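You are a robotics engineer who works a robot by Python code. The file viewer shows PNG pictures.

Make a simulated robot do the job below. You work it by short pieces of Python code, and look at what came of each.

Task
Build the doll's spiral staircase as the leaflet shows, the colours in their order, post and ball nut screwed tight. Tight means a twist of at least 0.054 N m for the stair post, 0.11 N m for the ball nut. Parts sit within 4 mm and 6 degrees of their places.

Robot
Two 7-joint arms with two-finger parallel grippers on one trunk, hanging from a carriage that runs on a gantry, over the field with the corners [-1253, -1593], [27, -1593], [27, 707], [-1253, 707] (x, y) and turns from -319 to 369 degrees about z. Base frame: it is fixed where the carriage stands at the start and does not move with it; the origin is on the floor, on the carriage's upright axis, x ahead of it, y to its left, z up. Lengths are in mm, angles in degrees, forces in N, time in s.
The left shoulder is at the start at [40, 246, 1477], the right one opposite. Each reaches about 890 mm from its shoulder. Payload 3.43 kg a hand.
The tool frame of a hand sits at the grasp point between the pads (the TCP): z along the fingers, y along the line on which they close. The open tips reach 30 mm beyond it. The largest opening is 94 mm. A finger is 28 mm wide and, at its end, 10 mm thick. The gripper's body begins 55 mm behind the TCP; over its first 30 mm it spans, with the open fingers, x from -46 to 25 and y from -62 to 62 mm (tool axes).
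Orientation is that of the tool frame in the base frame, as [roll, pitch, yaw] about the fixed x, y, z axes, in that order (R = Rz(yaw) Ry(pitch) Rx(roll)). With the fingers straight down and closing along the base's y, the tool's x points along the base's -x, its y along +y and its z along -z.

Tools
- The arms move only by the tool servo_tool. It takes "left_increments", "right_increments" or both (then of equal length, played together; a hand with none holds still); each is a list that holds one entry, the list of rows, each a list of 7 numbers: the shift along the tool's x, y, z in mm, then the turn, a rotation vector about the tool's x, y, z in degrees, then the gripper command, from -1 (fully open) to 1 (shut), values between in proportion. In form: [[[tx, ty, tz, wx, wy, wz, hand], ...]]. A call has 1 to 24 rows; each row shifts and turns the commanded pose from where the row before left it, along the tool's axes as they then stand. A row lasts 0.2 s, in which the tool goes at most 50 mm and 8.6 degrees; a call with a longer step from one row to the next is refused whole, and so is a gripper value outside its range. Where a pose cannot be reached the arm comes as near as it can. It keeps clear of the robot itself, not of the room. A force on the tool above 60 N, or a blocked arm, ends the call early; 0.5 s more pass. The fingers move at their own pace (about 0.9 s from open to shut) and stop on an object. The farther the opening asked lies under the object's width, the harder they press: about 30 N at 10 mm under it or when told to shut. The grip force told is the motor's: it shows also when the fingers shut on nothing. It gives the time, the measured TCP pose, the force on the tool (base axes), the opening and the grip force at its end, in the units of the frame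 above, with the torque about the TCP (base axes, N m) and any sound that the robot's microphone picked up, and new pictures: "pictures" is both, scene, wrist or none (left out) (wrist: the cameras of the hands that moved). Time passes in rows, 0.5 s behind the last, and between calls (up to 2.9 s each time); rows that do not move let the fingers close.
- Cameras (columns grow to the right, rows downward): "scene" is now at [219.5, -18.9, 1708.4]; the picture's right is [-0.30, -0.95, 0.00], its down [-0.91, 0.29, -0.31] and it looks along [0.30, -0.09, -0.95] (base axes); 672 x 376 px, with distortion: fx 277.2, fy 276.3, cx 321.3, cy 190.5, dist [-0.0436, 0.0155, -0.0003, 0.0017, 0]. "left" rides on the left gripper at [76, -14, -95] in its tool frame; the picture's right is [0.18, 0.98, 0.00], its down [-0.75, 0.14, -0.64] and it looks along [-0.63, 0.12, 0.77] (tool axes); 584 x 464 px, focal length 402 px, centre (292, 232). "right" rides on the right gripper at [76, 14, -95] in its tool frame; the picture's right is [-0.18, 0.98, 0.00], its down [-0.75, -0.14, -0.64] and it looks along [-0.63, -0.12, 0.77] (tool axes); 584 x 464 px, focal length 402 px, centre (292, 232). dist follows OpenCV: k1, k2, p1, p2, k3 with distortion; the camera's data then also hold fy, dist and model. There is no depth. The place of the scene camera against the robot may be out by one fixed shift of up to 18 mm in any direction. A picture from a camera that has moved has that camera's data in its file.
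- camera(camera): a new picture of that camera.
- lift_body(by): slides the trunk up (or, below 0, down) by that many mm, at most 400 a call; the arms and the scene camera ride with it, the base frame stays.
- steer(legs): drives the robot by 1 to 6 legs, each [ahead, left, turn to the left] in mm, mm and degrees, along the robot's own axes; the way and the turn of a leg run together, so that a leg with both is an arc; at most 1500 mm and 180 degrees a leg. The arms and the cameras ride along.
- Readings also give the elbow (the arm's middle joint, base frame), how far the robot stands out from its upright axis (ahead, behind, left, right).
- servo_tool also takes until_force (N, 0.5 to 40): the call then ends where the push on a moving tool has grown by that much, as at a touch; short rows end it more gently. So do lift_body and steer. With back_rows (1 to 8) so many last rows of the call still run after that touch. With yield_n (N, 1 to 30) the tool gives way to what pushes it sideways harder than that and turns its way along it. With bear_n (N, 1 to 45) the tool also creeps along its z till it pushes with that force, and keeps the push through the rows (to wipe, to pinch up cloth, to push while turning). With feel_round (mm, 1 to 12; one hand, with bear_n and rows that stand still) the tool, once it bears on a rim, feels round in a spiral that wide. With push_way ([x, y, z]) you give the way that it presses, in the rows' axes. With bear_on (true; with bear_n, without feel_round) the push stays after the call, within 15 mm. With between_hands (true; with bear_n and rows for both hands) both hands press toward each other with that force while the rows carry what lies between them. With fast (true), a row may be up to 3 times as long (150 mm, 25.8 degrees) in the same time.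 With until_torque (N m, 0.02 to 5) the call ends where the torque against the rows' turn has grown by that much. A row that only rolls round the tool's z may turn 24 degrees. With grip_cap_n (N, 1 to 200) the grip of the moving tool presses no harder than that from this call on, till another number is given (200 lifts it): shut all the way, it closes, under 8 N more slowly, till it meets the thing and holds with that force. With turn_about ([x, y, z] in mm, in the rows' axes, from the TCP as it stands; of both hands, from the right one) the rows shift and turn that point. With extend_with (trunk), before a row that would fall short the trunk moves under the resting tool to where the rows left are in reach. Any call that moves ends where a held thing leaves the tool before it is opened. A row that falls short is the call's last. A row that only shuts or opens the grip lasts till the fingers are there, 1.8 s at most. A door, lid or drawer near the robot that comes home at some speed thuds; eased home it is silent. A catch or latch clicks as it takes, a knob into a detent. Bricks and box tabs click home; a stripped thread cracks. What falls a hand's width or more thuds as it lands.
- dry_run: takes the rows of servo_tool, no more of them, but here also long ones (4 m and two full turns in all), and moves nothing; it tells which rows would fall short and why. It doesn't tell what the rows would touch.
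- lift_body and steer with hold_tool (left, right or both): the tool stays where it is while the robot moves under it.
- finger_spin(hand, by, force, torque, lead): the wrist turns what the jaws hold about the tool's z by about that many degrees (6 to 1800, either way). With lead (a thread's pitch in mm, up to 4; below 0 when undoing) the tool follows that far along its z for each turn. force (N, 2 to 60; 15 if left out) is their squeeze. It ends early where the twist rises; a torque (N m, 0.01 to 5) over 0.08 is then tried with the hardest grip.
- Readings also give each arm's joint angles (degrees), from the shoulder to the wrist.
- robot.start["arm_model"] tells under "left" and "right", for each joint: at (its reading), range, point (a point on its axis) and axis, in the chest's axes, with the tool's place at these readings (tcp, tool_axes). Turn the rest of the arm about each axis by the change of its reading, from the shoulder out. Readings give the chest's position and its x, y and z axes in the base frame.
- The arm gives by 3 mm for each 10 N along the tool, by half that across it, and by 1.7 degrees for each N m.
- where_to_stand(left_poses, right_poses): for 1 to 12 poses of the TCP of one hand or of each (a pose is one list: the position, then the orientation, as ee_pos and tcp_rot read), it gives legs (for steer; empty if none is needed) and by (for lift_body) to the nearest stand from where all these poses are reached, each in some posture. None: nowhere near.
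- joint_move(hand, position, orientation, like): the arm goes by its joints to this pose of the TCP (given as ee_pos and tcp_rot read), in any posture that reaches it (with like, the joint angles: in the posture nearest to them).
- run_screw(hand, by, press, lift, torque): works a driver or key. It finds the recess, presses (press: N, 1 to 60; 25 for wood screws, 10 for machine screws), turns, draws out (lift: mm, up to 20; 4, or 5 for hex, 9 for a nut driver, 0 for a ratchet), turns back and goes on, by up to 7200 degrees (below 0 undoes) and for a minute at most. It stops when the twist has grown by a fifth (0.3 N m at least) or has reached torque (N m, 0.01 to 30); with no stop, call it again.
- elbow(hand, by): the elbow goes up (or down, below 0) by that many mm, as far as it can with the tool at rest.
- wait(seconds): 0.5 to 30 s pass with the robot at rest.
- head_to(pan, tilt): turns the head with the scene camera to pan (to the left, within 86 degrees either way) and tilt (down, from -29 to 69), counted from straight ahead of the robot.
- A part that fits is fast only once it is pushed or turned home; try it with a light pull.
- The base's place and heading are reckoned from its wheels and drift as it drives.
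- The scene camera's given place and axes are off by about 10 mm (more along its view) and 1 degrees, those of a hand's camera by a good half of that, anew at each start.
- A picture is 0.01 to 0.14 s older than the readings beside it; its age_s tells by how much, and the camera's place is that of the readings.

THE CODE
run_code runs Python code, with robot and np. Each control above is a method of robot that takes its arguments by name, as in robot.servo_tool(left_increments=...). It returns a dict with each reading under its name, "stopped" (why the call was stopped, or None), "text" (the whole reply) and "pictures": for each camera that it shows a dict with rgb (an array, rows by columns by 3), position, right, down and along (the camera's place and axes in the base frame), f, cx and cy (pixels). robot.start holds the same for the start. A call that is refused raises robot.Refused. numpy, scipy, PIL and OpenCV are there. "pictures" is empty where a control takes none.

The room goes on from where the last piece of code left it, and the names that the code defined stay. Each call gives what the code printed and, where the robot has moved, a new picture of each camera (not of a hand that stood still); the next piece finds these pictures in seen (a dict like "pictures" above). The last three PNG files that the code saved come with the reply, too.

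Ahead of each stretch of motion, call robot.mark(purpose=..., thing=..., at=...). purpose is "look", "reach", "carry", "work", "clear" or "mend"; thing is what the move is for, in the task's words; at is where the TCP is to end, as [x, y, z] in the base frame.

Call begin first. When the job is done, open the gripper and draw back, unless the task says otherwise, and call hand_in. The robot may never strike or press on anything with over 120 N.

Request:
begin()

```text
The code runs in /workdir/runs/start0.
time: 0.0
left_ee_pos: [576.9, 281.3, 1068.8]
left_tcp_rot: [179.9, 0.1, 180.0]
left_wrist_force: [-0.3, 0.8, 0.5]
left_ft_torque: [0.01, 0.0, -0.02]
left_finger_gap: 93.9
left_grip_force: 0.1
left_joint angles: [30.7, -3.3, 18.6, 74.7, -43.4, -107.9, 27.4]
left_elbow: [240.6, 234.5, 1198.9]
right_ee_pos: [556.0, -172.3, 1068.2]
right_tcp_rot: [180.0, 0.0, 180.0]
right_wrist_force: [0.5, -0.3, -0.5]
right_ft_torque: [0.02, -0.01, -0.01]
right_finger_gap: 93.9
right_grip_force: 0.0
right_joint angles: [79.1, 24.2, -98.1, 70.5, -74.9, -5.2, 136.3]
right_elbow: [354.6, -356.4, 1413.0]
trunk travel left (down, up): [-710.0, 71.0]
robot x, y, heading: [-2.4, 2.1, 0.1]
stands out: [628.0, 94.0, 371.0, 433.0]
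chest position: [-0.1, 0.7, 1478.0]
chest axes: [[1.0, 0.0, 0.0], [0.0, 1.0, 0.0], [0.0, 0.0, 1.0]]
head pan, tilt: [-17.6, 71.7]
at 0 s; pictures: scene, right, left
```

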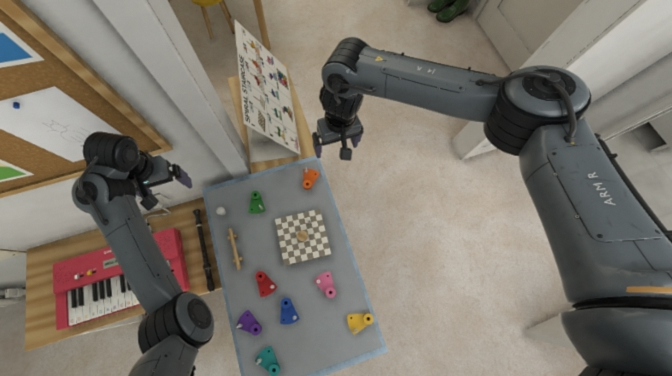

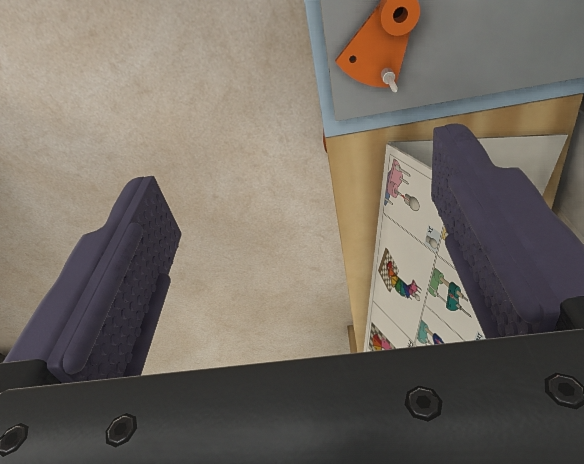

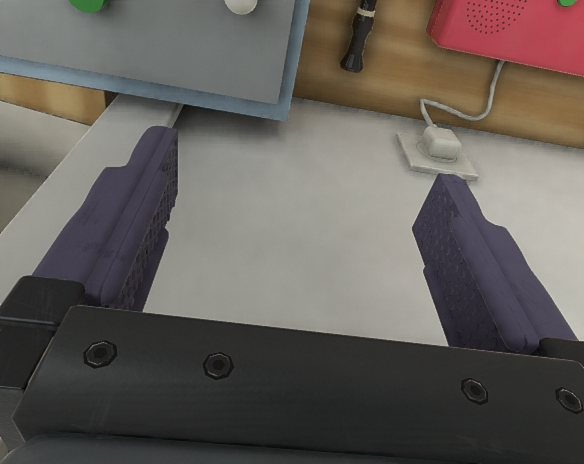

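```python
from PIL import Image
import cv2, json
S=robot.start
print(S.keys())
for k,v in S.items():
    if k not in('pictures','text'): print(k,v)
for k,p in S['pictures'].items():
    print(k,{a:b for a,b in p.items() if a!='rgb'})
def crop(p,box,s,name):
    im=p['rgb'] if isinstance(p,dict) else p
    x0,y0,x1,y1=box
    c=cv2.resize(np.ascontiguousarray(im[y0:y1,x0:x1]),None,fx=s,fy=s,interpolation=cv2.INTER_CUBIC)
    Image.fromarray(c).save(name)
sc=S['pictures']['scene']
crop(sc,(190,140,400,376),5,'a.png')
crop(sc,(215,10,325,170),7,'b.png')
crop(S['pictures']['right'],(300,0,584,360),3,'c.png')
```

```text
dict_keys(['stopped', 'text', 'time', 'left_ee_pos', 'left_tcp_rot', 'left_wrist_force', 'left_ft_torque', 'left_finger_gap', 'left_grip_force', 'left_joint angles', 'left_elbow', 'right_ee_pos', 'right_tcp_rot', 'right_wrist_force', 'right_ft_torque', 'right_finger_gap', 'right_grip_force', 'right_joint angles', 'right_elbow', 'trunk travel left (down, up)', 'robot x, y, heading', 'stands out', 'chest position', 'chest axes', 'head pan, tilt', 'pictures', 'arm_model'])
stopped None
time 0.0
left_ee_pos [576.9, 281.3, 1068.8]
left_tcp_rot [179.9, 0.1, 180.0]
left_wrist_force [-0.3, 0.8, 0.5]
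left_ft_torque [0.01, 0.0, -0.02]
left_finger_gap 93.9
left_grip_force 0.1
left_joint angles [30.7, -3.3, 18.6, 74.7, -43.4, -107.9, 27.4]
left_elbow [240.6, 234.5, 1198.9]
right_ee_pos [556.0, -172.3, 1068.2]
right_tcp_rot [180.0, 0.0, 180.0]
right_wrist_force [0.5, -0.3, -0.5]
right_ft_torque [0.02, -0.01, -0.01]
right_finger_gap 93.9
right_grip_force 0.0
right_joint angles [79.1, 24.2, -98.1, 70.5, -74.9, -5.2, 136.3]
right_elbow [354.6, -356.4, 1413.0]
trunk travel left (down, up) [-710.0, 71.0]
robot x, y, heading [-2.4, 2.1, 0.1]
stands out [628.0, 94.0, 371.0, 433.0]
chest position [-0.1, 0.7, 1478.0]
chest axes [[1.0, 0.0, 0.0], [0.0, 1.0, 0.0], [0.0, 0.0, 1.0]]
head pan, tilt [-17.6, 71.7]
arm_model {'left': {'at': [30.71, -3.26, 18.57, 74.67, -43.39, -107.85, 27.39], 'range': [[-66.0, 170.0], [-23.0, 147.0], [-147.0, 147.0], [2.0, 144.0], [-84.0, 84.0], [-115.0, 115.0], [-172.0, 172.0]], 'point': [[40.0, 173.2, 0.0], [40.0, 246.2, 0.0], [91.8, 240.4, -87.2], [238.5, 236.8, -276.1], [510.2, 315.0, -242.2], [576.3, 280.8, -218.2], [576.4, 280.9, -273.2]], 'axis': [[0.0, -1.0, 0.0], [0.8597, 0.0, 0.5108], [-0.5099, 0.0569, 0.8583], [0.2463, -0.9464, 0.209], [-0.2738, 0.139, 0.9517], [-0.4597, -0.888, -0.0026], [-0.0017, -0.0021, 1.0]], 'slides': [False, False, False, False, False, False, False], 'tcp': [576.6, 281.2, -408.2], 'tool_axes': [[-1.0, -0.0003, -0.0017], [-0.0003, 1.0, 0.0021], [0.0017, 0.0021, -1.0]]}, 'right': {'at': [79.11, 24.21, -98.1, 70.52, -74.87, -5.17, 136.32], 'range': [[-66.0, 170.0], [-23.0, 147.0], [-147.0, 147.0], [2.0, 144.0], [-84.0, 84.0], [-115.0, 115.0], [-172.0, 172.0]], 'point': [[40.0, -173.2, 0.0], [40.0, -246.2, 0.0], [131.0, -287.9, -17.5], [355.1, -356.9, -65.1], [561.4, -176.2, -141.5], [556.3, -171.3, -219.4], [556.3, -171.3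, -274.4]], 'axis': [[0.0, -1.0, 0.0], [-0.1889, 0.0, -0.982], [0.8956, -0.4101, -0.1723], [0.2437, 0.1285, 0.9613], [0.7202, -0.6878, -0.0907], [0.6906, 0.7232, -0.0003], [-0.0006, 0.0001, -1.0]], 'slides': [False, False, False, False, False, False, False], 'tcp': [556.2, -171.3, -409.4], 'tool_axes': [[-1.0, 0.0, 0.0006], [0.0, 1.0, 0.0001], [-0.0006, 0.0001, -1.0]]}}
scene {'position': array([ 219.5,  -18.9, 1708.4]), 'right': array([-0.3017, -0.9534,  0.    ]), 'down': array([-0.9052,  0.2864, -0.314 ]), 'along': array([ 0.2994, -0.0947, -0.9494]), 'f': 277.2, 'cx': 321.3, 'cy': 190.5, 'fy': 276.3, 'dist': array([-0.0436,  0.0155, -0.0003,  0.0017,  0.    ]), 'model': 'radial', 'age_s': 0.123}
right {'position': array([ 480.6, -157.5, 1162.9]), 'right': array([0.1847, 0.9828, 0.001 ]), 'down': array([ 0.7536, -0.1423,  0.6417]), 'along': array([ 0.6309, -0.1177, -0.7669]), 'f': 402.2, 'cx': 292.0, 'cy': 232.0, 'age_s': 0.111}
left {'position': array([ 499.7,  266. , 1162.3]), 'right': array([-0.1838,  0.9829,  0.0014]), 'down': array([0.7533, 0.1399, 0.6427]), 'along': array([ 0.6316,  0.1192, -0.7661]), 'f': 402.2, 'cx': 292.0, 'cy': 232.0, 'age_s': 0.106}
at 0 s; pictures: a.png, b.png, c.png
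```

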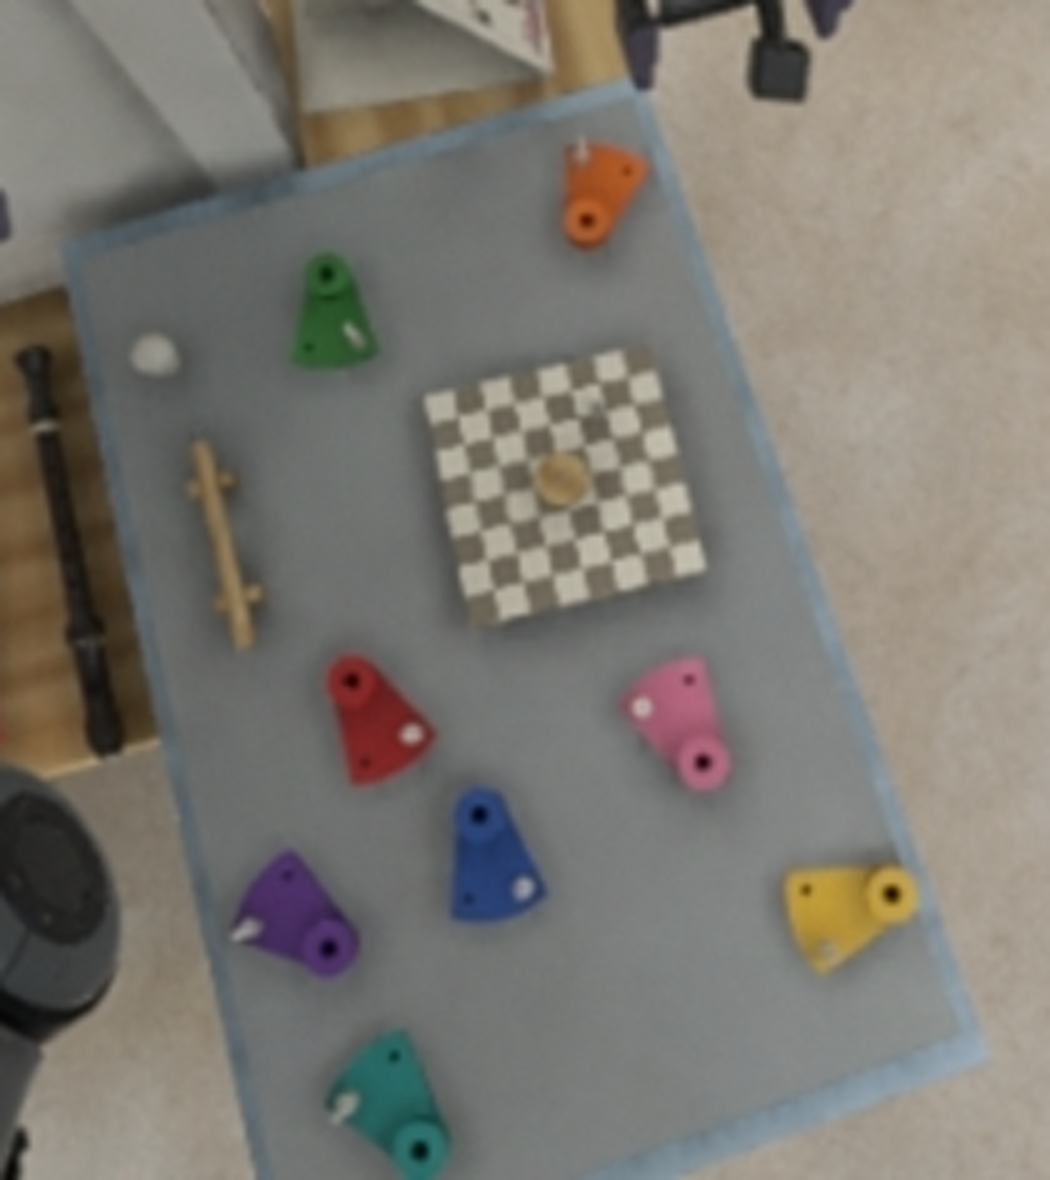

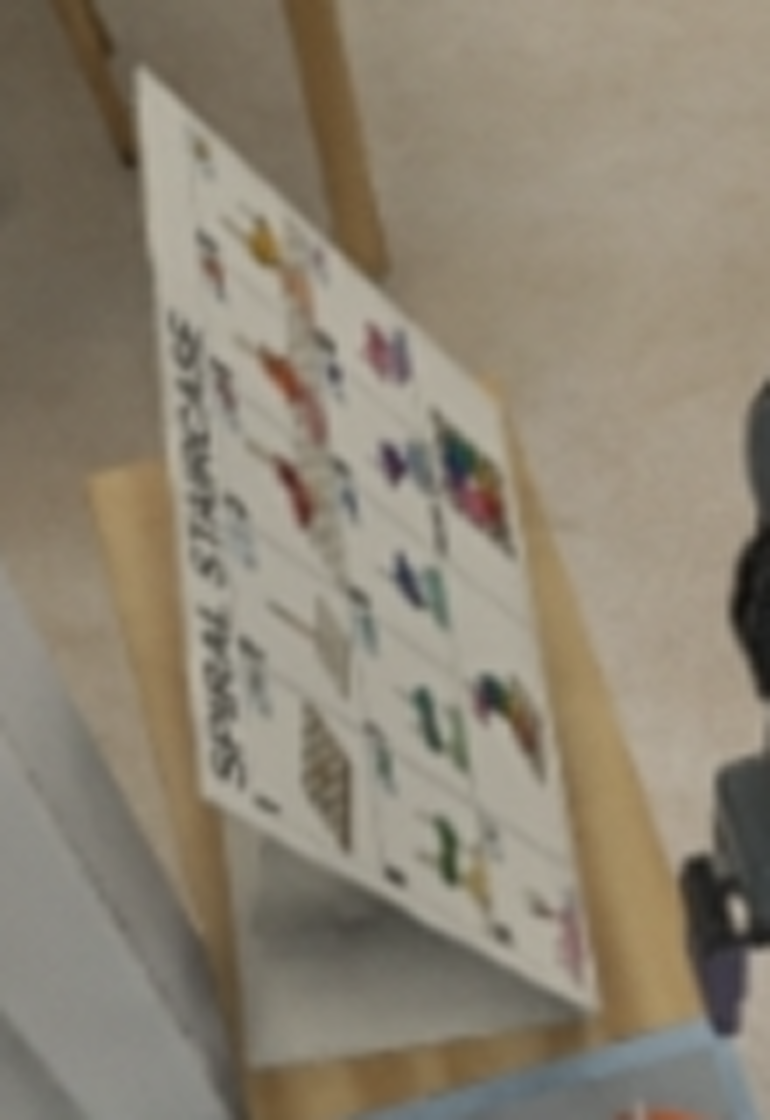

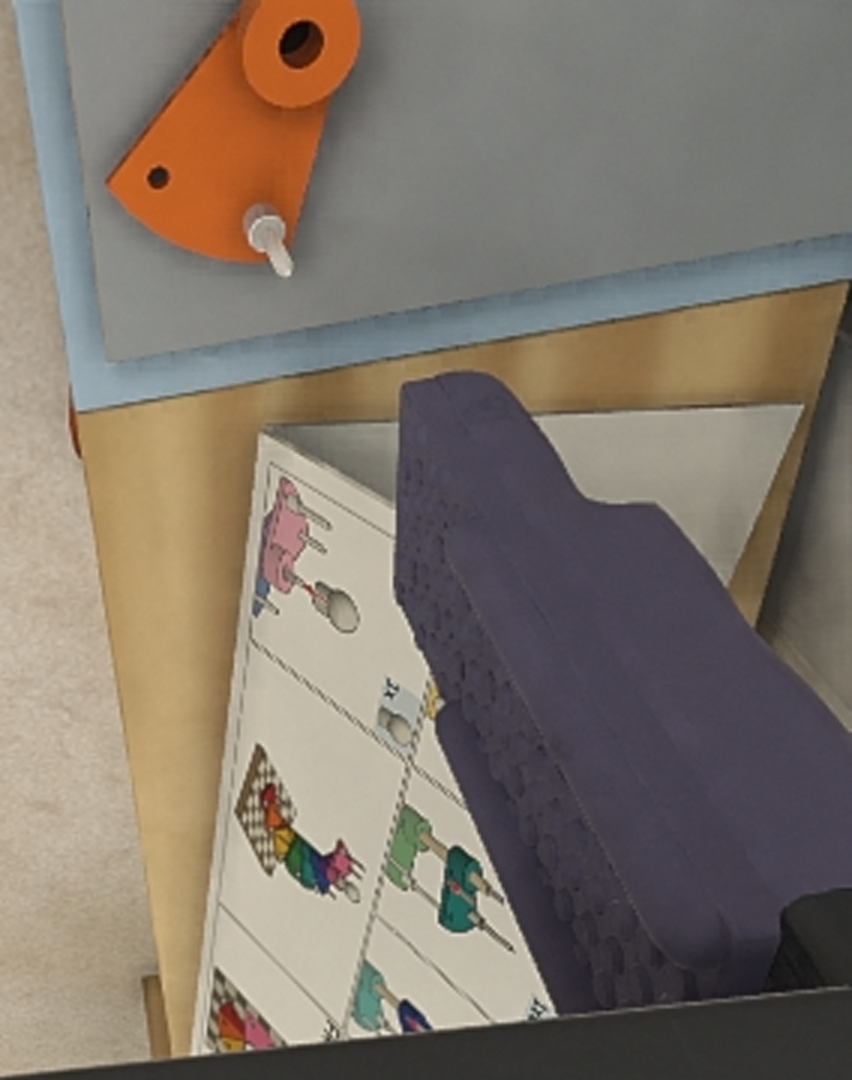

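```python
from scipy.spatial.transform import Rotation as Rot
np.set_printoptions(precision=2,suppress=True,linewidth=160)
def ray(p,u,v):
    if 'dist' in p and p.get('dist') is not None:
        K=np.array([[p['f'],0,p['cx']],[0,p.get('fy',p['f']),p['cy']],[0,0,1.]])
        x,y=cv2.undistortPoints(np.array([[[u,v]]],float),K,np.array(p['dist'],float)).ravel()
    else:
        x=(u-p['cx'])/p['f']; y=(v-p['cy'])/p['f']
    d=x*np.array(p['right'])+y*np.array(p['down'])+np.array(p['along'])
    return np.array(p['position'],float),d/np.linalg.norm(d)
def onz(p,u,v,z):
    o,d=ray(p,u,v); return o+d*(z-o[2])/d[2]
def tri(*obs):
    A=np.zeros((3,3));b=np.zeros(3);rs=[]
    for p,u,v in obs:
        o,d=ray(p,u,v);M=np.eye(3)-np.outer(d,d);A+=M;b+=M@o;rs.append((o,M))
    X=np.linalg.solve(A,b)
    return X,[round(float(np.linalg.norm(M@(X-o))),1) for o,M in rs]
def proj(p,X):
    X=np.atleast_2d(np.array(X,float))-p['position']
    c=np.stack([X@p['right'],X@p['down'],X@p['along']],1)
    x=c[:,0]/c[:,2];y=c[:,1]/c[:,2]
    if p.get('dist') is not None:
        k1,k2,p1,p2,k3=p['dist'];r2=x*x+y*y;k=1+k1*r2+k2*r2**2+k3*r2**3
        x,y=x*k+2*p1*x*y+p2*(r2+2*x*x),y*k+p1*(r2+2*y*y)+2*p2*x*y
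    return np.stack([p['cx']+p['f']*x,p['cy']+p.get('fy',p['f'])*y],1)
R0=S['pictures']['right'];L0=S['pictures']['left']
a=lambda x,y:(190+(x+.5)/5-.5,140+(y+.5)/5-.5)
c=lambda x,y:(300+(x+.5)/3-.5,(y+.5)/3-.5)
b=lambda x,y:(215+(x+.5)/7-.5,10+(y+.5)/7-.5)
print('orange hub',tri((sc,*a(587,220)),(R0,*c(301,43))))
print('orange hole',tri((sc,*a(627,171)),(R0,*c(158,178))))
print('table corner',tri((sc,*a(640,78)),(R0,*c(78,410))))
print('leaflet corner',tri((sc,*b(598,1012)),(R0,*c(262,430))))
print('leaflet back corner',tri((sc,*b(250,1066)),(R0,*c(802,405))))
print('table corner L',tri((sc,*a(63,243)),(L0,288,120)))
print('ball',tri((sc,*a(155,355)),(L0,241,-2)))
```

```text
orange hub (array([582.32, -71.52, 717.  ]), [7.5, 7.5])
orange hole (array([ 630.73, -117.35,  669.69]), [8.1, 8.1])
table corner (array([ 692.71, -153.76,  714.88]), [14.5, 14.5])
leaflet corner (array([707.08, -86.02, 733.42]), [12.3, 12.3])
leaflet back corner (array([725.54, 106.05, 748.86]), [11.6, 11.6])
table corner L (array([663.97, 295.35, 771.3 ]), [10.1, 10.1])
ball (array([562.03, 241.62, 772.88]), [12.5, 12.5])
at 0 s; pictures: none, as the robot has not moved
```

```python
zt=745
for n,uv in dict(lb=b(598,1012),rb=b(500,410),lbb=b(250,1066)).items(): print(n,onz(sc,*uv,zt))
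for z in (950,1000,1050,1100):
    print(z,onz(sc,*b(205,795),z),onz(sc,*b(137,62),z))
P=dict(orange=(587,220),green=(326,273),ball=(155,355),p1=(200,437),p2=(244,645),base=(562,480),red=(351,680),pink=(703,762),blue=(479,814),purple=(328,947),yellow=(891,893),teal=(420,1150),b1=(423,396),b2=(650,345),b3=(707,570),b4=(472,630),t1=(63,243),t2=(640,78),t3=(990,1055))
for n,uv in P.items(): print(n,onz(sc,*a(*uv),zt+(0 if n[0]=='t' and n!='teal' else 15)))
print(robot.start['text'])
```

```text
lb [688.31 -81.55 745.  ]
rb [1103.77 -137.72  745.  ]
lbb [714.74 108.12 745.  ]
950 [746.7   70.98 950.  ] [1200.91   11.34  950.  ]
1000 [ 711.94   65.05 1000.  ] [1136.21    9.35 1000.  ]
1050 [ 677.18   59.12 1050.  ] [1071.51    7.35 1050.  ]
1100 [ 642.43   53.2  1100.  ] [1006.8     5.36 1100.  ]
orange [559.54 -71.93 760.  ]
green [577.4  119.07 760.  ]
ball [554.51 249.63 760.  ]
p1 [486.96 230.92 760.  ]
p2 [340.39 231.89 760.  ]
base [382.92  -1.2  760.  ]
red [297.49 169.   760.  ]
pink [179.63 -36.19 760.  ]
blue [192.41 110.52 760.  ]
purple [144.66 222.09 760.  ]
yellow [  68.91 -124.57  760.  ]
teal [ 18.53 196.1  760.  ]
b1 [468.63  74.96 760.  ]
b2 [456.06 -87.42 760.  ]
b3 [295.3  -76.93 760.  ]
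b4 [304.75  84.2  760.  ]
t1 [665.06 303.28 745.  ]
t2 [ 663.62 -144.51  745.  ]
t3 [ -40.47 -152.27  745.  ]
time: 0.0
left_ee_pos: [576.9, 281.3, 1068.8]
left_tcp_rot: [179.9, 0.1, 180.0]
left_wrist_force: [-0.3, 0.8, 0.5]
left_ft_torque: [0.01, 0.0, -0.02]
left_finger_gap: 93.9
left_grip_force: 0.1
left_joint angles: [30.7, -3.3, 18.6, 74.7, -43.4, -107.9, 27.4]
left_elbow: [240.6, 234.5, 1198.9]
right_ee_pos: [556.0, -172.3, 1068.2]
right_tcp_rot: [180.0, 0.0, 180.0]
right_wrist_force: [0.5, -0.3, -0.5]
right_ft_torque: [0.02, -0.01, -0.01]
right_finger_gap: 93.9
right_grip_force: 0.0
right_joint angles: [79.1, 24.2, -98.1, 70.5, -74.9, -5.2, 136.3]
right_elbow: [354.6, -356.4, 1413.0]
trunk travel left (down, up): [-710.0, 71.0]
robot x, y, heading: [-2.4, 2.1, 0.1]
stands out: [628.0, 94.0, 371.0, 433.0]
chest position: [-0.1, 0.7, 1478.0]
chest axes: [[1.0, 0.0, 0.0], [0.0, 1.0, 0.0], [0.0, 0.0, 1.0]]
head pan, tilt: [-17.6, 71.7]
at 0 s; pictures: none, as the robot has not moved
```

```python
from scipy.spatial.transform import Slerp
ST={k:v for k,v in S.items() if k not in('pictures','arm_model')}
AM=S['arm_model']
def upd(r):
    for k,v in r.items():
        if k!='pictures': ST[k]=v
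    return r
def RM(e): return Rot.from_euler('xyz',e,degrees=True).as_matrix()
def EU(R): return Rot.from_matrix(R).as_euler('xyz',degrees=True)
def rz(d): return Rot.from_euler('z',d,degrees=True).as_matrix()
def ry(d): return Rot.from_euler('y',d,degrees=True).as_matrix()
def rx(d): return Rot.from_euler('x',d,degrees=True).as_matrix()
DOWN=RM([180,0,180])
def Rd(yaw,tilt=0):
    "yaw: heading the camera looks to; tilt>0: fingers point toward that heading"
    return rz(yaw)@ry(-tilt)@DOWN
def pose(h): return np.array(ST[h+'_ee_pos'],float),RM(ST[h+'_tcp_rot'])
def gcmd(gap): return float(np.clip(1-2*gap/94.,-1,1))
GR={'left':-1.,'right':-1.}
CAM={}
for h in('left','right'):
    p,R=pose(h);q=S['pictures'][h]
    print(h,R.T@(q['position']-p),R.T@q['right'],R.T@q['down'],R.T@q['along'])
for h,s in(('left',1),('right',-1)):
    r_=np.array([0.184*s,0.983,0]);al=np.array([-0.631,0.118*s,0.767]);r_/=np.linalg.norm(r_);al-=r_*(al@r_);al/=np.linalg.norm(al)
    CAM[h]=(np.array([76,-14.*s,-95]),r_,np.cross(al,r_),al)
def vcam(h,p,R):
    o,r_,d,al=CAM[h]
    return dict(position=np.array(p)+R@o,right=R@r_,down=R@d,along=R@al,f=402.2,cx=292.,cy=232.)
def poses2rows(p0,R0_,seq):
    rows=[];p,R=p0,R0_
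    for q,Q,g in seq:
        rows.append([*(R.T@(q-p)),*Rot.from_matrix(R.T@Q).as_rotvec(degrees=True),g]);p,R=q,Q
    return [[float(x) for x in r] for r in rows]
def path(h,wps,n=None,v=40,w=7.5,start=None,blend=25):
    "wps: list of (pos,R,grip or None); smooth, corner-rounded path"
    p0,R0_=start or pose(h)
    Ps=[p0]+[np.array(x[0],float) for x in wps];Rs=[R0_]+[x[1] for x in wps]
    gs=[];g=GR[h]
    for x in wps:
        if len(x)>2 and x[2] is not None: g=x[2]
        gs.append(g)
    L=[max(np.linalg.norm(Ps[i+1]-Ps[i])/(wps[i][3] if len(wps[i])>3 else v),np.degrees(Rot.from_matrix(Rs[i].T@Rs[i+1]).magnitude())/w,1e-3) for i in range(len(wps))]
    T=np.r_[0,np.cumsum(L)]
    if n is None: n=max(2,int(np.ceil(T[-1]+1)))
    wt=np.ones(n)
    if n>2: wt[0]=wt[-1]=.5
    s=np.cumsum(wt)/wt.sum()*T[-1];s[-1]=T[-1]
    sl=Slerp(T,Rot.from_matrix(Rs));Pa=np.array(Ps)
    seq=[]
    for t in s:
        t=min(t,T[-1]);i=min(np.searchsorted(T,t-1e-9)-1,len(wps)-1)
        seq.append((np.array([np.interp(t,T,Pa[:,k]) for k in range(3)]),sl(t).as_matrix(),gs[max(i,0)]))
    return poses2rows(p0,R0_,seq)
def show(r,hs=('left','right')):
    print('t',r.get('time'),'stopped:',r.get('stopped'))
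    for h in hs:
        print(' ',h,*[(k,r.get(h+'_'+k)) for k in('ee_pos','tcp_rot','wrist_force','ft_torque','finger_gap','grip_force','joint angles')])
    ex={k:v for k,v in r.items() if k not in S and k!='pictures'}
    print('  chest',r.get('chest position'),ex)
PICS=[]
def servo(L=None,R=None,quiet=False,**kw):
    if L is not None: kw['left_increments']=[L];GR['left']=L[-1][6]
    if R is not None: kw['right_increments']=[R];GR['right']=R[-1][6]
    r=upd(robot.servo_tool(**kw))
    if not quiet: show(r,[h for h,x in(('left',L),('right',R)) if x is not None])
    return r
def snap(c):
    r=robot.camera(camera=c);p=r['pictures'][c]
    if c!='scene': p['tcp']=pose(c);p['gap']=ST[c+'_finger_gap']
    p['cam']=c;p['st']=dict(ST);PICS.append(p);print('pic',len(PICS)-1,c);return p
def dry(L=None,R=None):
    kw={}
    if L is not None: kw['left_increments']=[L]
    if R is not None: kw['right_increments']=[R]
    print(robot.dry_run(**kw)['text'])
def fk(h,q,pts=False):
    m=AM[h];R=np.eye(3);t=np.zeros(3);O=[];A=[]
    for i in range(7):
        p=np.array(m['point'][i]);ax=np.array(m['axis'][i]);ax=ax/np.linalg.norm(ax)
        O.append(R@p+t);A.append(R@ax)
        Q=Rot.from_rotvec(ax*np.radians(q[i]-m['at'][i])).as_matrix()
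        t=R@(p-Q@p)+t;R=R@Q
    P_=R@np.array(m['tcp'])+t;RR=R@np.array(m['tool_axes']).T
    return (P_,RR,np.array(O),np.array(A)) if pts else (P_,RR)
def ik(h,p,R,q0,chest,it=80,mid=0.02):
    rg=np.array(AM[h]['range']);q=np.array(q0,float);p=np.array(p)-np.array(chest)
    for k in range(it):
        P_,RR,O,A=fk(h,q,True)
        e=np.r_[p-P_,200*Rot.from_matrix(R@RR.T).as_rotvec()]
        J=np.vstack([np.cross(A,P_-O).T,200*A.T])
        Ji=J.T@np.linalg.inv(J@J.T+25*np.eye(6))
        u=(q-rg.mean(1))/(np.ptp(rg,axis=1)/2)
        dq=Ji@e+(np.eye(7)-Ji@J)@(-mid*u**3*(k<it-10))
        dq=np.degrees(dq);dq*=min(1,10/np.abs(dq).max().clip(1e-9))
        q=np.clip(q+dq,rg[:,0],rg[:,1])
    return q,np.linalg.norm(e)
LF=np.array([[688,-82,745],[1104,-138,745],[1136,9,1000],[712,65,1000.]])
for p,yaw,tilt in(([800,-270,1000],85,35),([820,-280,990],90,35),([840,-280,980],90,32)):
    R=Rd(yaw,tilt)
    print(p,proj(vcam('right',p,R),LF).round().tolist(),ik('right',p,R,S['right_joint angles'],[0,0,1328]))
```

```text
left [ 77.04 -15.14 -93.66] [ 0.18  0.98 -0.  ] [-0.75  0.14 -0.64] [-0.63  0.12  0.77]
right [ 75.4  14.8 -94.7] [-0.18  0.98 -0.  ] [-0.75 -0.14 -0.64] [-0.63 -0.12  0.77]
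[800, -270, 1000] [[439.0, -24.0], [-17.0, 55.0], [62.0, 337.0], [449.0, 292.0]] (array([  81.07,   13.94, -141.4 ,   12.  ,   -0.03,   72.7 ,   79.17]), np.float64(70.57910613378543))
[820, -280, 990] [[441.0, 3.0], [-27.0, 51.0], [45.0, 347.0], [439.0, 304.0]] (array([  82.52,   15.66, -141.81,   16.75,   -0.09,   72.47,   76.67]), np.float64(101.37259337534749))
[840, -280, 980] [[466.0, 27.0], [3.0, 72.0], [60.0, 370.0], [464.0, 329.0]] (array([  82.18,   14.15, -143.77,   15.76,   -0.02,   71.21,   79.7 ]), np.float64(120.63437831730302))
at 0 s; pictures: none, as the robot has not moved
```

```python
mask=np.ones((464,584),np.uint8)
cv2.fillPoly(mask,[np.array([[0,360],[80,230],[130,172],[160,172],[185,240],[150,372],[470,335],[430,200],[430,122],[470,122],[530,170],[584,235],[584,464],[0,464]])],0)
uu,vv=np.meshgrid(np.linspace(.02,.98,15),np.linspace(.02,.88,10))
G=LF[0]+uu.reshape(-1,1)*(LF[1]-LF[0])+vv.reshape(-1,1)*(LF[3]-LF[0])
nrm=np.cross(LF[1]-LF[0],LF[3]-LF[0]);nrm/=np.linalg.norm(nrm)
res=[]
for x in range(620,820,20):
 for y in range(-320,-140,20):
  for z in range(900,1060,25):
   for yaw in range(40,95,5):
    for tilt in range(20,60,5):
        R=Rd(yaw,tilt);p=np.array([x,y,z.])
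        if np.linalg.norm(p-191*R[:,2]-[40,-246,1328])>680: continue
        cm=vcam('right',p,R);uv=proj(cm,G).round().astype(int)
        ok=(uv[:,0]>=0)&(uv[:,0]<584)&(uv[:,1]>=0)&(uv[:,1]<464)
        ok[ok]=mask[uv[ok,1],uv[ok,0]]>0
        d=cm['position']-G;D=np.linalg.norm(d,axis=1);rs=402/D*(d@nrm)/D
        res.append((ok.mean()**2.5*np.mean(rs),ok.mean(),rs.mean(),x,y,z,yaw,tilt))
res.sort(reverse=True)
for r in res[:8]:
    R=Rd(*r[6:]);print(np.round(r,2),proj(vcam('right',r[3:6],R),LF).round().tolist(),ik('right',r[3:6],R,S['right_joint angles'],[0,0,1328]))
```

```text
Traceback (most recent call last):
  File "code5", line 13
    R=Rd(yaw,tilt);p=np.array([x,y,z.])
                                     ^
SyntaxError: invalid syntax
at 0 s; pictures: none, as the robot has not moved
```

```python
mask=np.ones((464,584),np.uint8)
cv2.fillPoly(mask,[np.array([[0,360],[80,230],[130,172],[160,172],[185,240],[150,372],[470,335],[430,200],[430,122],[470,122],[530,170],[584,235],[584,464],[0,464]])],0)
uu,vv=np.meshgrid(np.linspace(.02,.98,15),np.linspace(.02,.88,10))
G=LF[0]+uu.reshape(-1,1)*(LF[1]-LF[0])+vv.reshape(-1,1)*(LF[3]-LF[0])
nrm=np.cross(LF[1]-LF[0],LF[3]-LF[0]);nrm/=np.linalg.norm(nrm)
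res=[]
for yaw in range(40,95,5):
 for tilt in range(20,60,5):
  R=Rd(yaw,tilt)
  for x in range(620,820,20):
   for y in range(-320,-140,20):
    for z in range(900,1060,25):
        p=np.array([x,y,z],float)
        if np.linalg.norm(p-191*R[:,2]-[40,-246,1328])>680: continue
        cm=vcam('right',p,R);uv=proj(cm,G).round().astype(int)
        ok=(uv[:,0]>=0)&(uv[:,0]<584)&(uv[:,1]>=0)&(uv[:,1]<464)
        ok[ok]=mask[uv[ok,1],uv[ok,0]]>0
        d=cm['position']-G;D=np.linalg.norm(d,axis=1);rs=402/D*(d@nrm)/D
        res.append((ok.mean()**2.5*np.mean(rs),ok.mean(),rs.mean(),x,y,z,yaw,tilt))
res.sort(reverse=True)
for r in res[:8]:
    R=Rd(*r[6:]);print(np.round(r,2),proj(vcam('right',r[3:6],R),LF).round().tolist(),ik('right',r[3:6],R,S['right_joint angles'],[0,0,1328]))
```

```text
[   0.56    0.89    0.75  740.   -240.   1050.     50.     20.  ] [[454.0, -58.0], [168.0, 174.0], [243.0, 374.0], [618.0, 271.0]] (array([  93.4 ,   11.63, -124.72,   26.79,  -54.04,   40.37,   71.29]), np.float64(2.265314652743585e-13))
[   0.56    0.97    0.61  640.   -320.   1050.     55.     35.  ] [[388.0, -18.0], [139.0, 136.0], [213.0, 301.0], [475.0, 246.0]] (array([ 84.57,  52.88, -91.36,  73.96, -53.74,  17.34,  60.27]), np.float64(2.706042345482901e-13))
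[   0.56    0.87    0.8   740.   -240.   1000.     50.     25.  ] [[476.0, -63.0], [159.0, 178.0], [242.0, 383.0], [639.0, 310.0]] (array([  86.49,   15.25, -112.52,   27.14,  -51.69,   31.68,   65.44]), np.float64(2.0308119615883073e-13))
[   0.55    0.93    0.66  680.   -300.   1050.     55.     30.  ] [[415.0, -21.0], [148.0, 149.0], [220.0, 326.0], [512.0, 262.0]] (array([ 88.35,  40.95, -95.97,  59.44, -57.98,  19.49,  58.65]), np.float64(1.370837917261738e-13))
[   0.55    0.87    0.78  740.   -240.   1025.     50.     25.  ] [[467.0, -82.0], [160.0, 162.0], [242.0, 363.0], [624.0, 277.0]] (array([  88.73,   16.56, -109.94,   29.31,  -55.21,   29.91,   64.14]), np.float64(3.7767722841052936e-13))
[   0.55    0.96    0.61  640.   -320.   1025.     55.     40.  ] [[392.0, -35.0], [131.0, 122.0], [212.0, 288.0], [474.0, 241.0]] (array([ 79.36,  54.53, -90.06,  74.21, -46.35,  19.06,  59.11]), np.float64(3.0001329637097007e-13))
[   0.55    0.89    0.73  720.   -220.   1050.     45.     20.  ] [[430.0, -69.0], [173.0, 182.0], [253.0, 375.0], [617.0, 262.0]] (array([  91.14,   19.26, -101.92,   39.55,  -64.38,   17.16,   70.17]), np.float64(6.670062763066934e-14))
[   0.55    0.89    0.73  720.   -240.   1050.     50.     20.  ] [[434.0, -38.0], [162.0, 181.0], [235.0, 377.0], [588.0, 280.0]] (array([  91.91,   18.99, -106.09,   35.94,  -63.91,   23.48,   63.51]), np.float64(1.411939019869961e-13))
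at 0 s; pictures: none, as the robot has not moved
```

```python
for k,q in S['pictures'].items():
    q['cam']=k;q['st']=dict(ST)
    if k!='scene': q['tcp']=pose(k);q['gap']=93.9
    PICS.append(q)
print([p['cam'] for p in PICS])
robot.mark(purpose='reach',thing='stair post',at=[577,281,919])
show(upd(robot.lift_body(by=-150)))
s1=snap('scene');r1=snap('right');l1=snap('left')
rows=path('right',[([720,-240,960],Rd(55,28))])
dry(R=rows)
print(proj(vcam('right',[720,-240,960],Rd(55,28)),LF))
```

```text
['scene', 'right', 'left']
t 2.4 stopped: None
  left ('ee_pos', [577.9, 281.6, 920.6]) ('tcp_rot', [179.9, 0.1, 180.0]) ('wrist_force', [0.5, 0.7, -0.5]) ('ft_torque', [0.0, 0.01, -0.02]) ('finger_gap', 93.9) ('grip_force', 0.1) ('joint angles', [30.8, -3.2, 18.6, 74.5, -43.5, -107.8, 27.5])
  right ('ee_pos', [556.0, -170.0, 919.1]) ('tcp_rot', [180.0, 0.0, 180.0]) ('wrist_force', [0.2, 0.1, 0.9]) ('ft_torque', [-0.01, -0.02, -0.05]) ('finger_gap', 93.9) ('grip_force', 0.0) ('joint angles', [79.2, 24.3, -98.1, 70.6, -74.8, -5.1, 136.4])
  chest [1.0, -0.1, 1329.2] {}
pic 3 scene
pic 4 right
pic 5 left
every row is in reach
[[449.54  -9.62]
 [119.05 190.58]
 [202.78 400.12]
 [579.28 359.94]]
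at 2 s; pictures: scene, right, left
```

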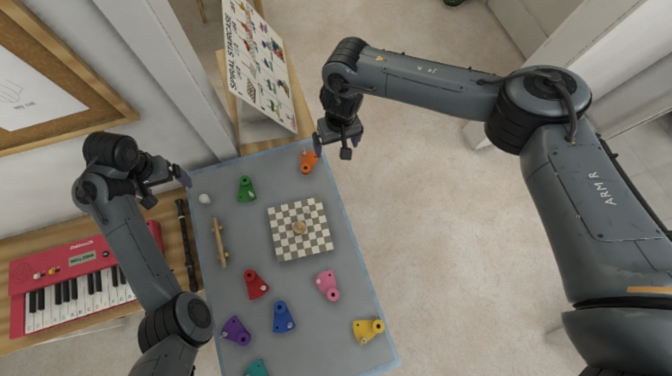

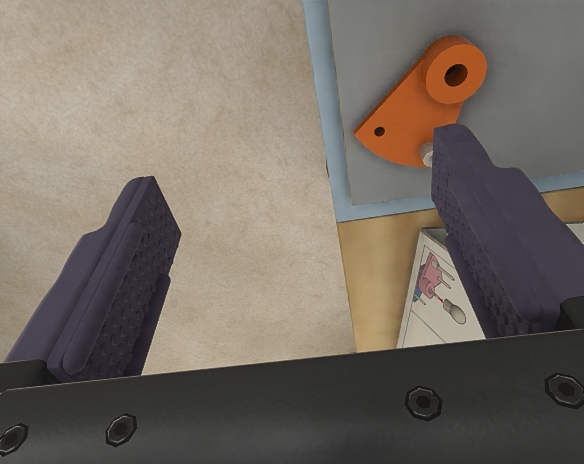

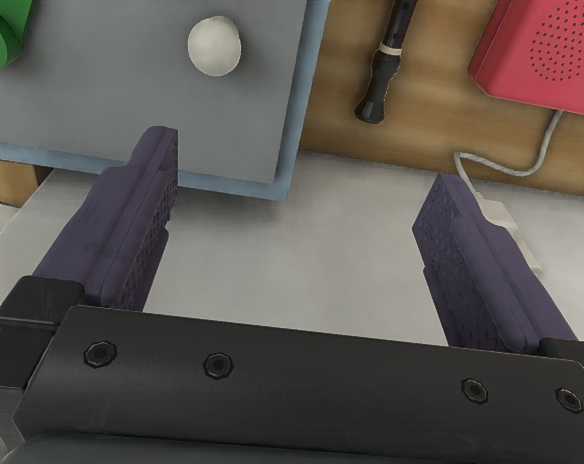

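```python
print('orange hole',tri((R0,*c(158,178)),(r1,379.5,131.5)),'hub',tri((R0,*c(301,43)),(r1,456,74.5)))
print('mat corner',tri((R0,*c(107,362)),(r1,351,205)),tri((L0,278,103),(l1,274,182)))
print('leaf',tri((R0,*c(262,430)),(r1,421,229)))
robot.mark(purpose='look',thing='leaflet',at=[720,-240,960])
servo(R=rows)
r2=snap('right');s2=snap('scene')
def rect(p,Q,W,H,name=None,m=0.05):
    u,v=np.meshgrid(np.linspace(-m,1+m,W),np.linspace(1+m,-m,H))
    G=Q[0]+u.reshape(-1,1)*(Q[1]-Q[0])+v.reshape(-1,1)*(Q[3]-Q[0])
    uv=proj(p,G).astype(np.float32).reshape(H,W,2)
    im=cv2.remap(p['rgb'],uv[...,0],uv[...,1],cv2.INTER_CUBIC)
    if name: Image.fromarray(im).save(name)
    return im
rect(r2,LF,1600,1130,'a.png',m=.1);
```

```text
orange hole (array([ 605.17, -123.51,  774.43]), [0.1, 0.1]) hub (array([572.35, -81.86, 786.37]), [0.2, 0.2])
mat corner (array([ 665.43, -146.13,  767.39]), [0.2, 0.2]) (array([658.75, 282.75, 771.96]), [0.7, 0.7])
leaf (array([705.1 , -92.5 , 760.92]), [0.5, 0.5])
t 4.9 stopped: None
  right ('ee_pos', [720.6, -240.9, 959.2]) ('tcp_rot', [-179.9, 27.9, -124.7]) ('wrist_force', [0.0, 0.1, 1.0]) ('ft_torque', [0.01, -0.02, 0.03]) ('finger_gap', 93.9) ('grip_force', 0.0) ('joint angles', [82.4, 21.3, -107.8, 35.6, -47.3, 27.9, 60.7])
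  chest [1.0, 0.0, 1329.2] {"right joints allow a turn about the tool's z of": [130.0, -270.0]}
pic 6 right
pic 7 scene
at 5 s; pictures: scene, right, a.png
```

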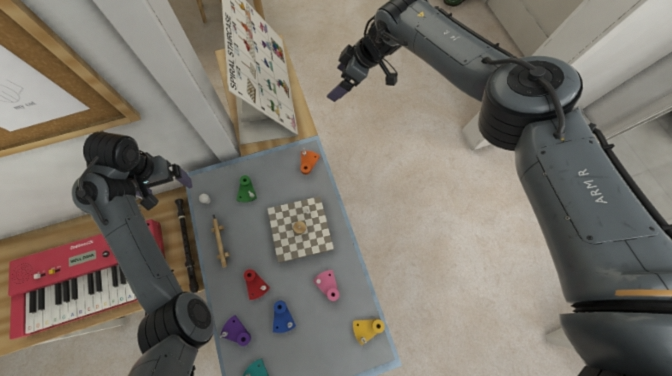

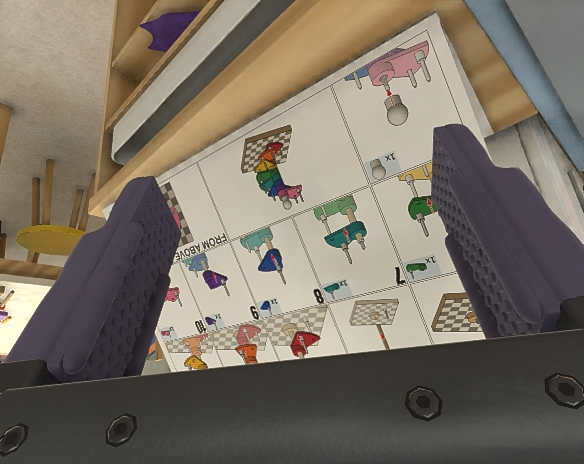

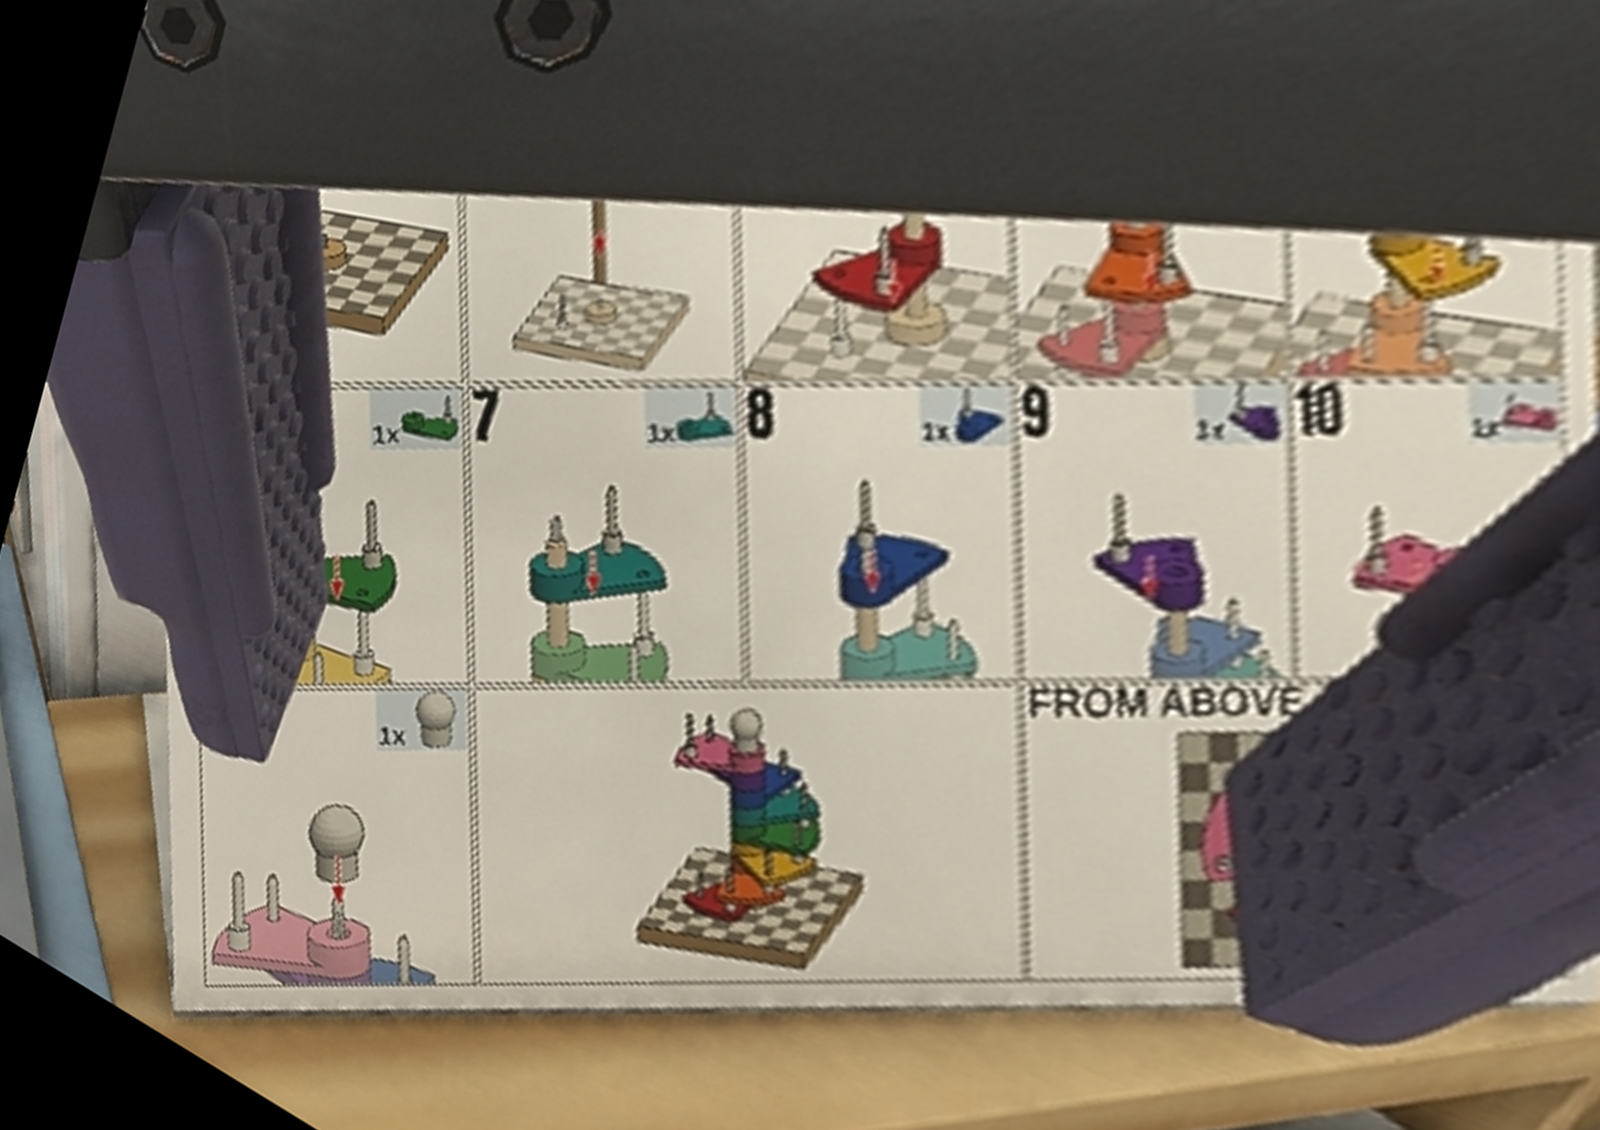

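```python
im=r2['rgb'][::-1,::-1]
crop(im,(100,85,440,190),5,'a.png')
LF2=np.array([[688,-82,745],[1104,-138,745],[1136,9,1000],[712,65,1000.]])
rect(s2,LF2,1200,850,'b.png',m=.1)
crop(s2,(185,165,345,300),8,'c.png')
```

```text
at 5 s; pictures: a.png, b.png, c.png
```

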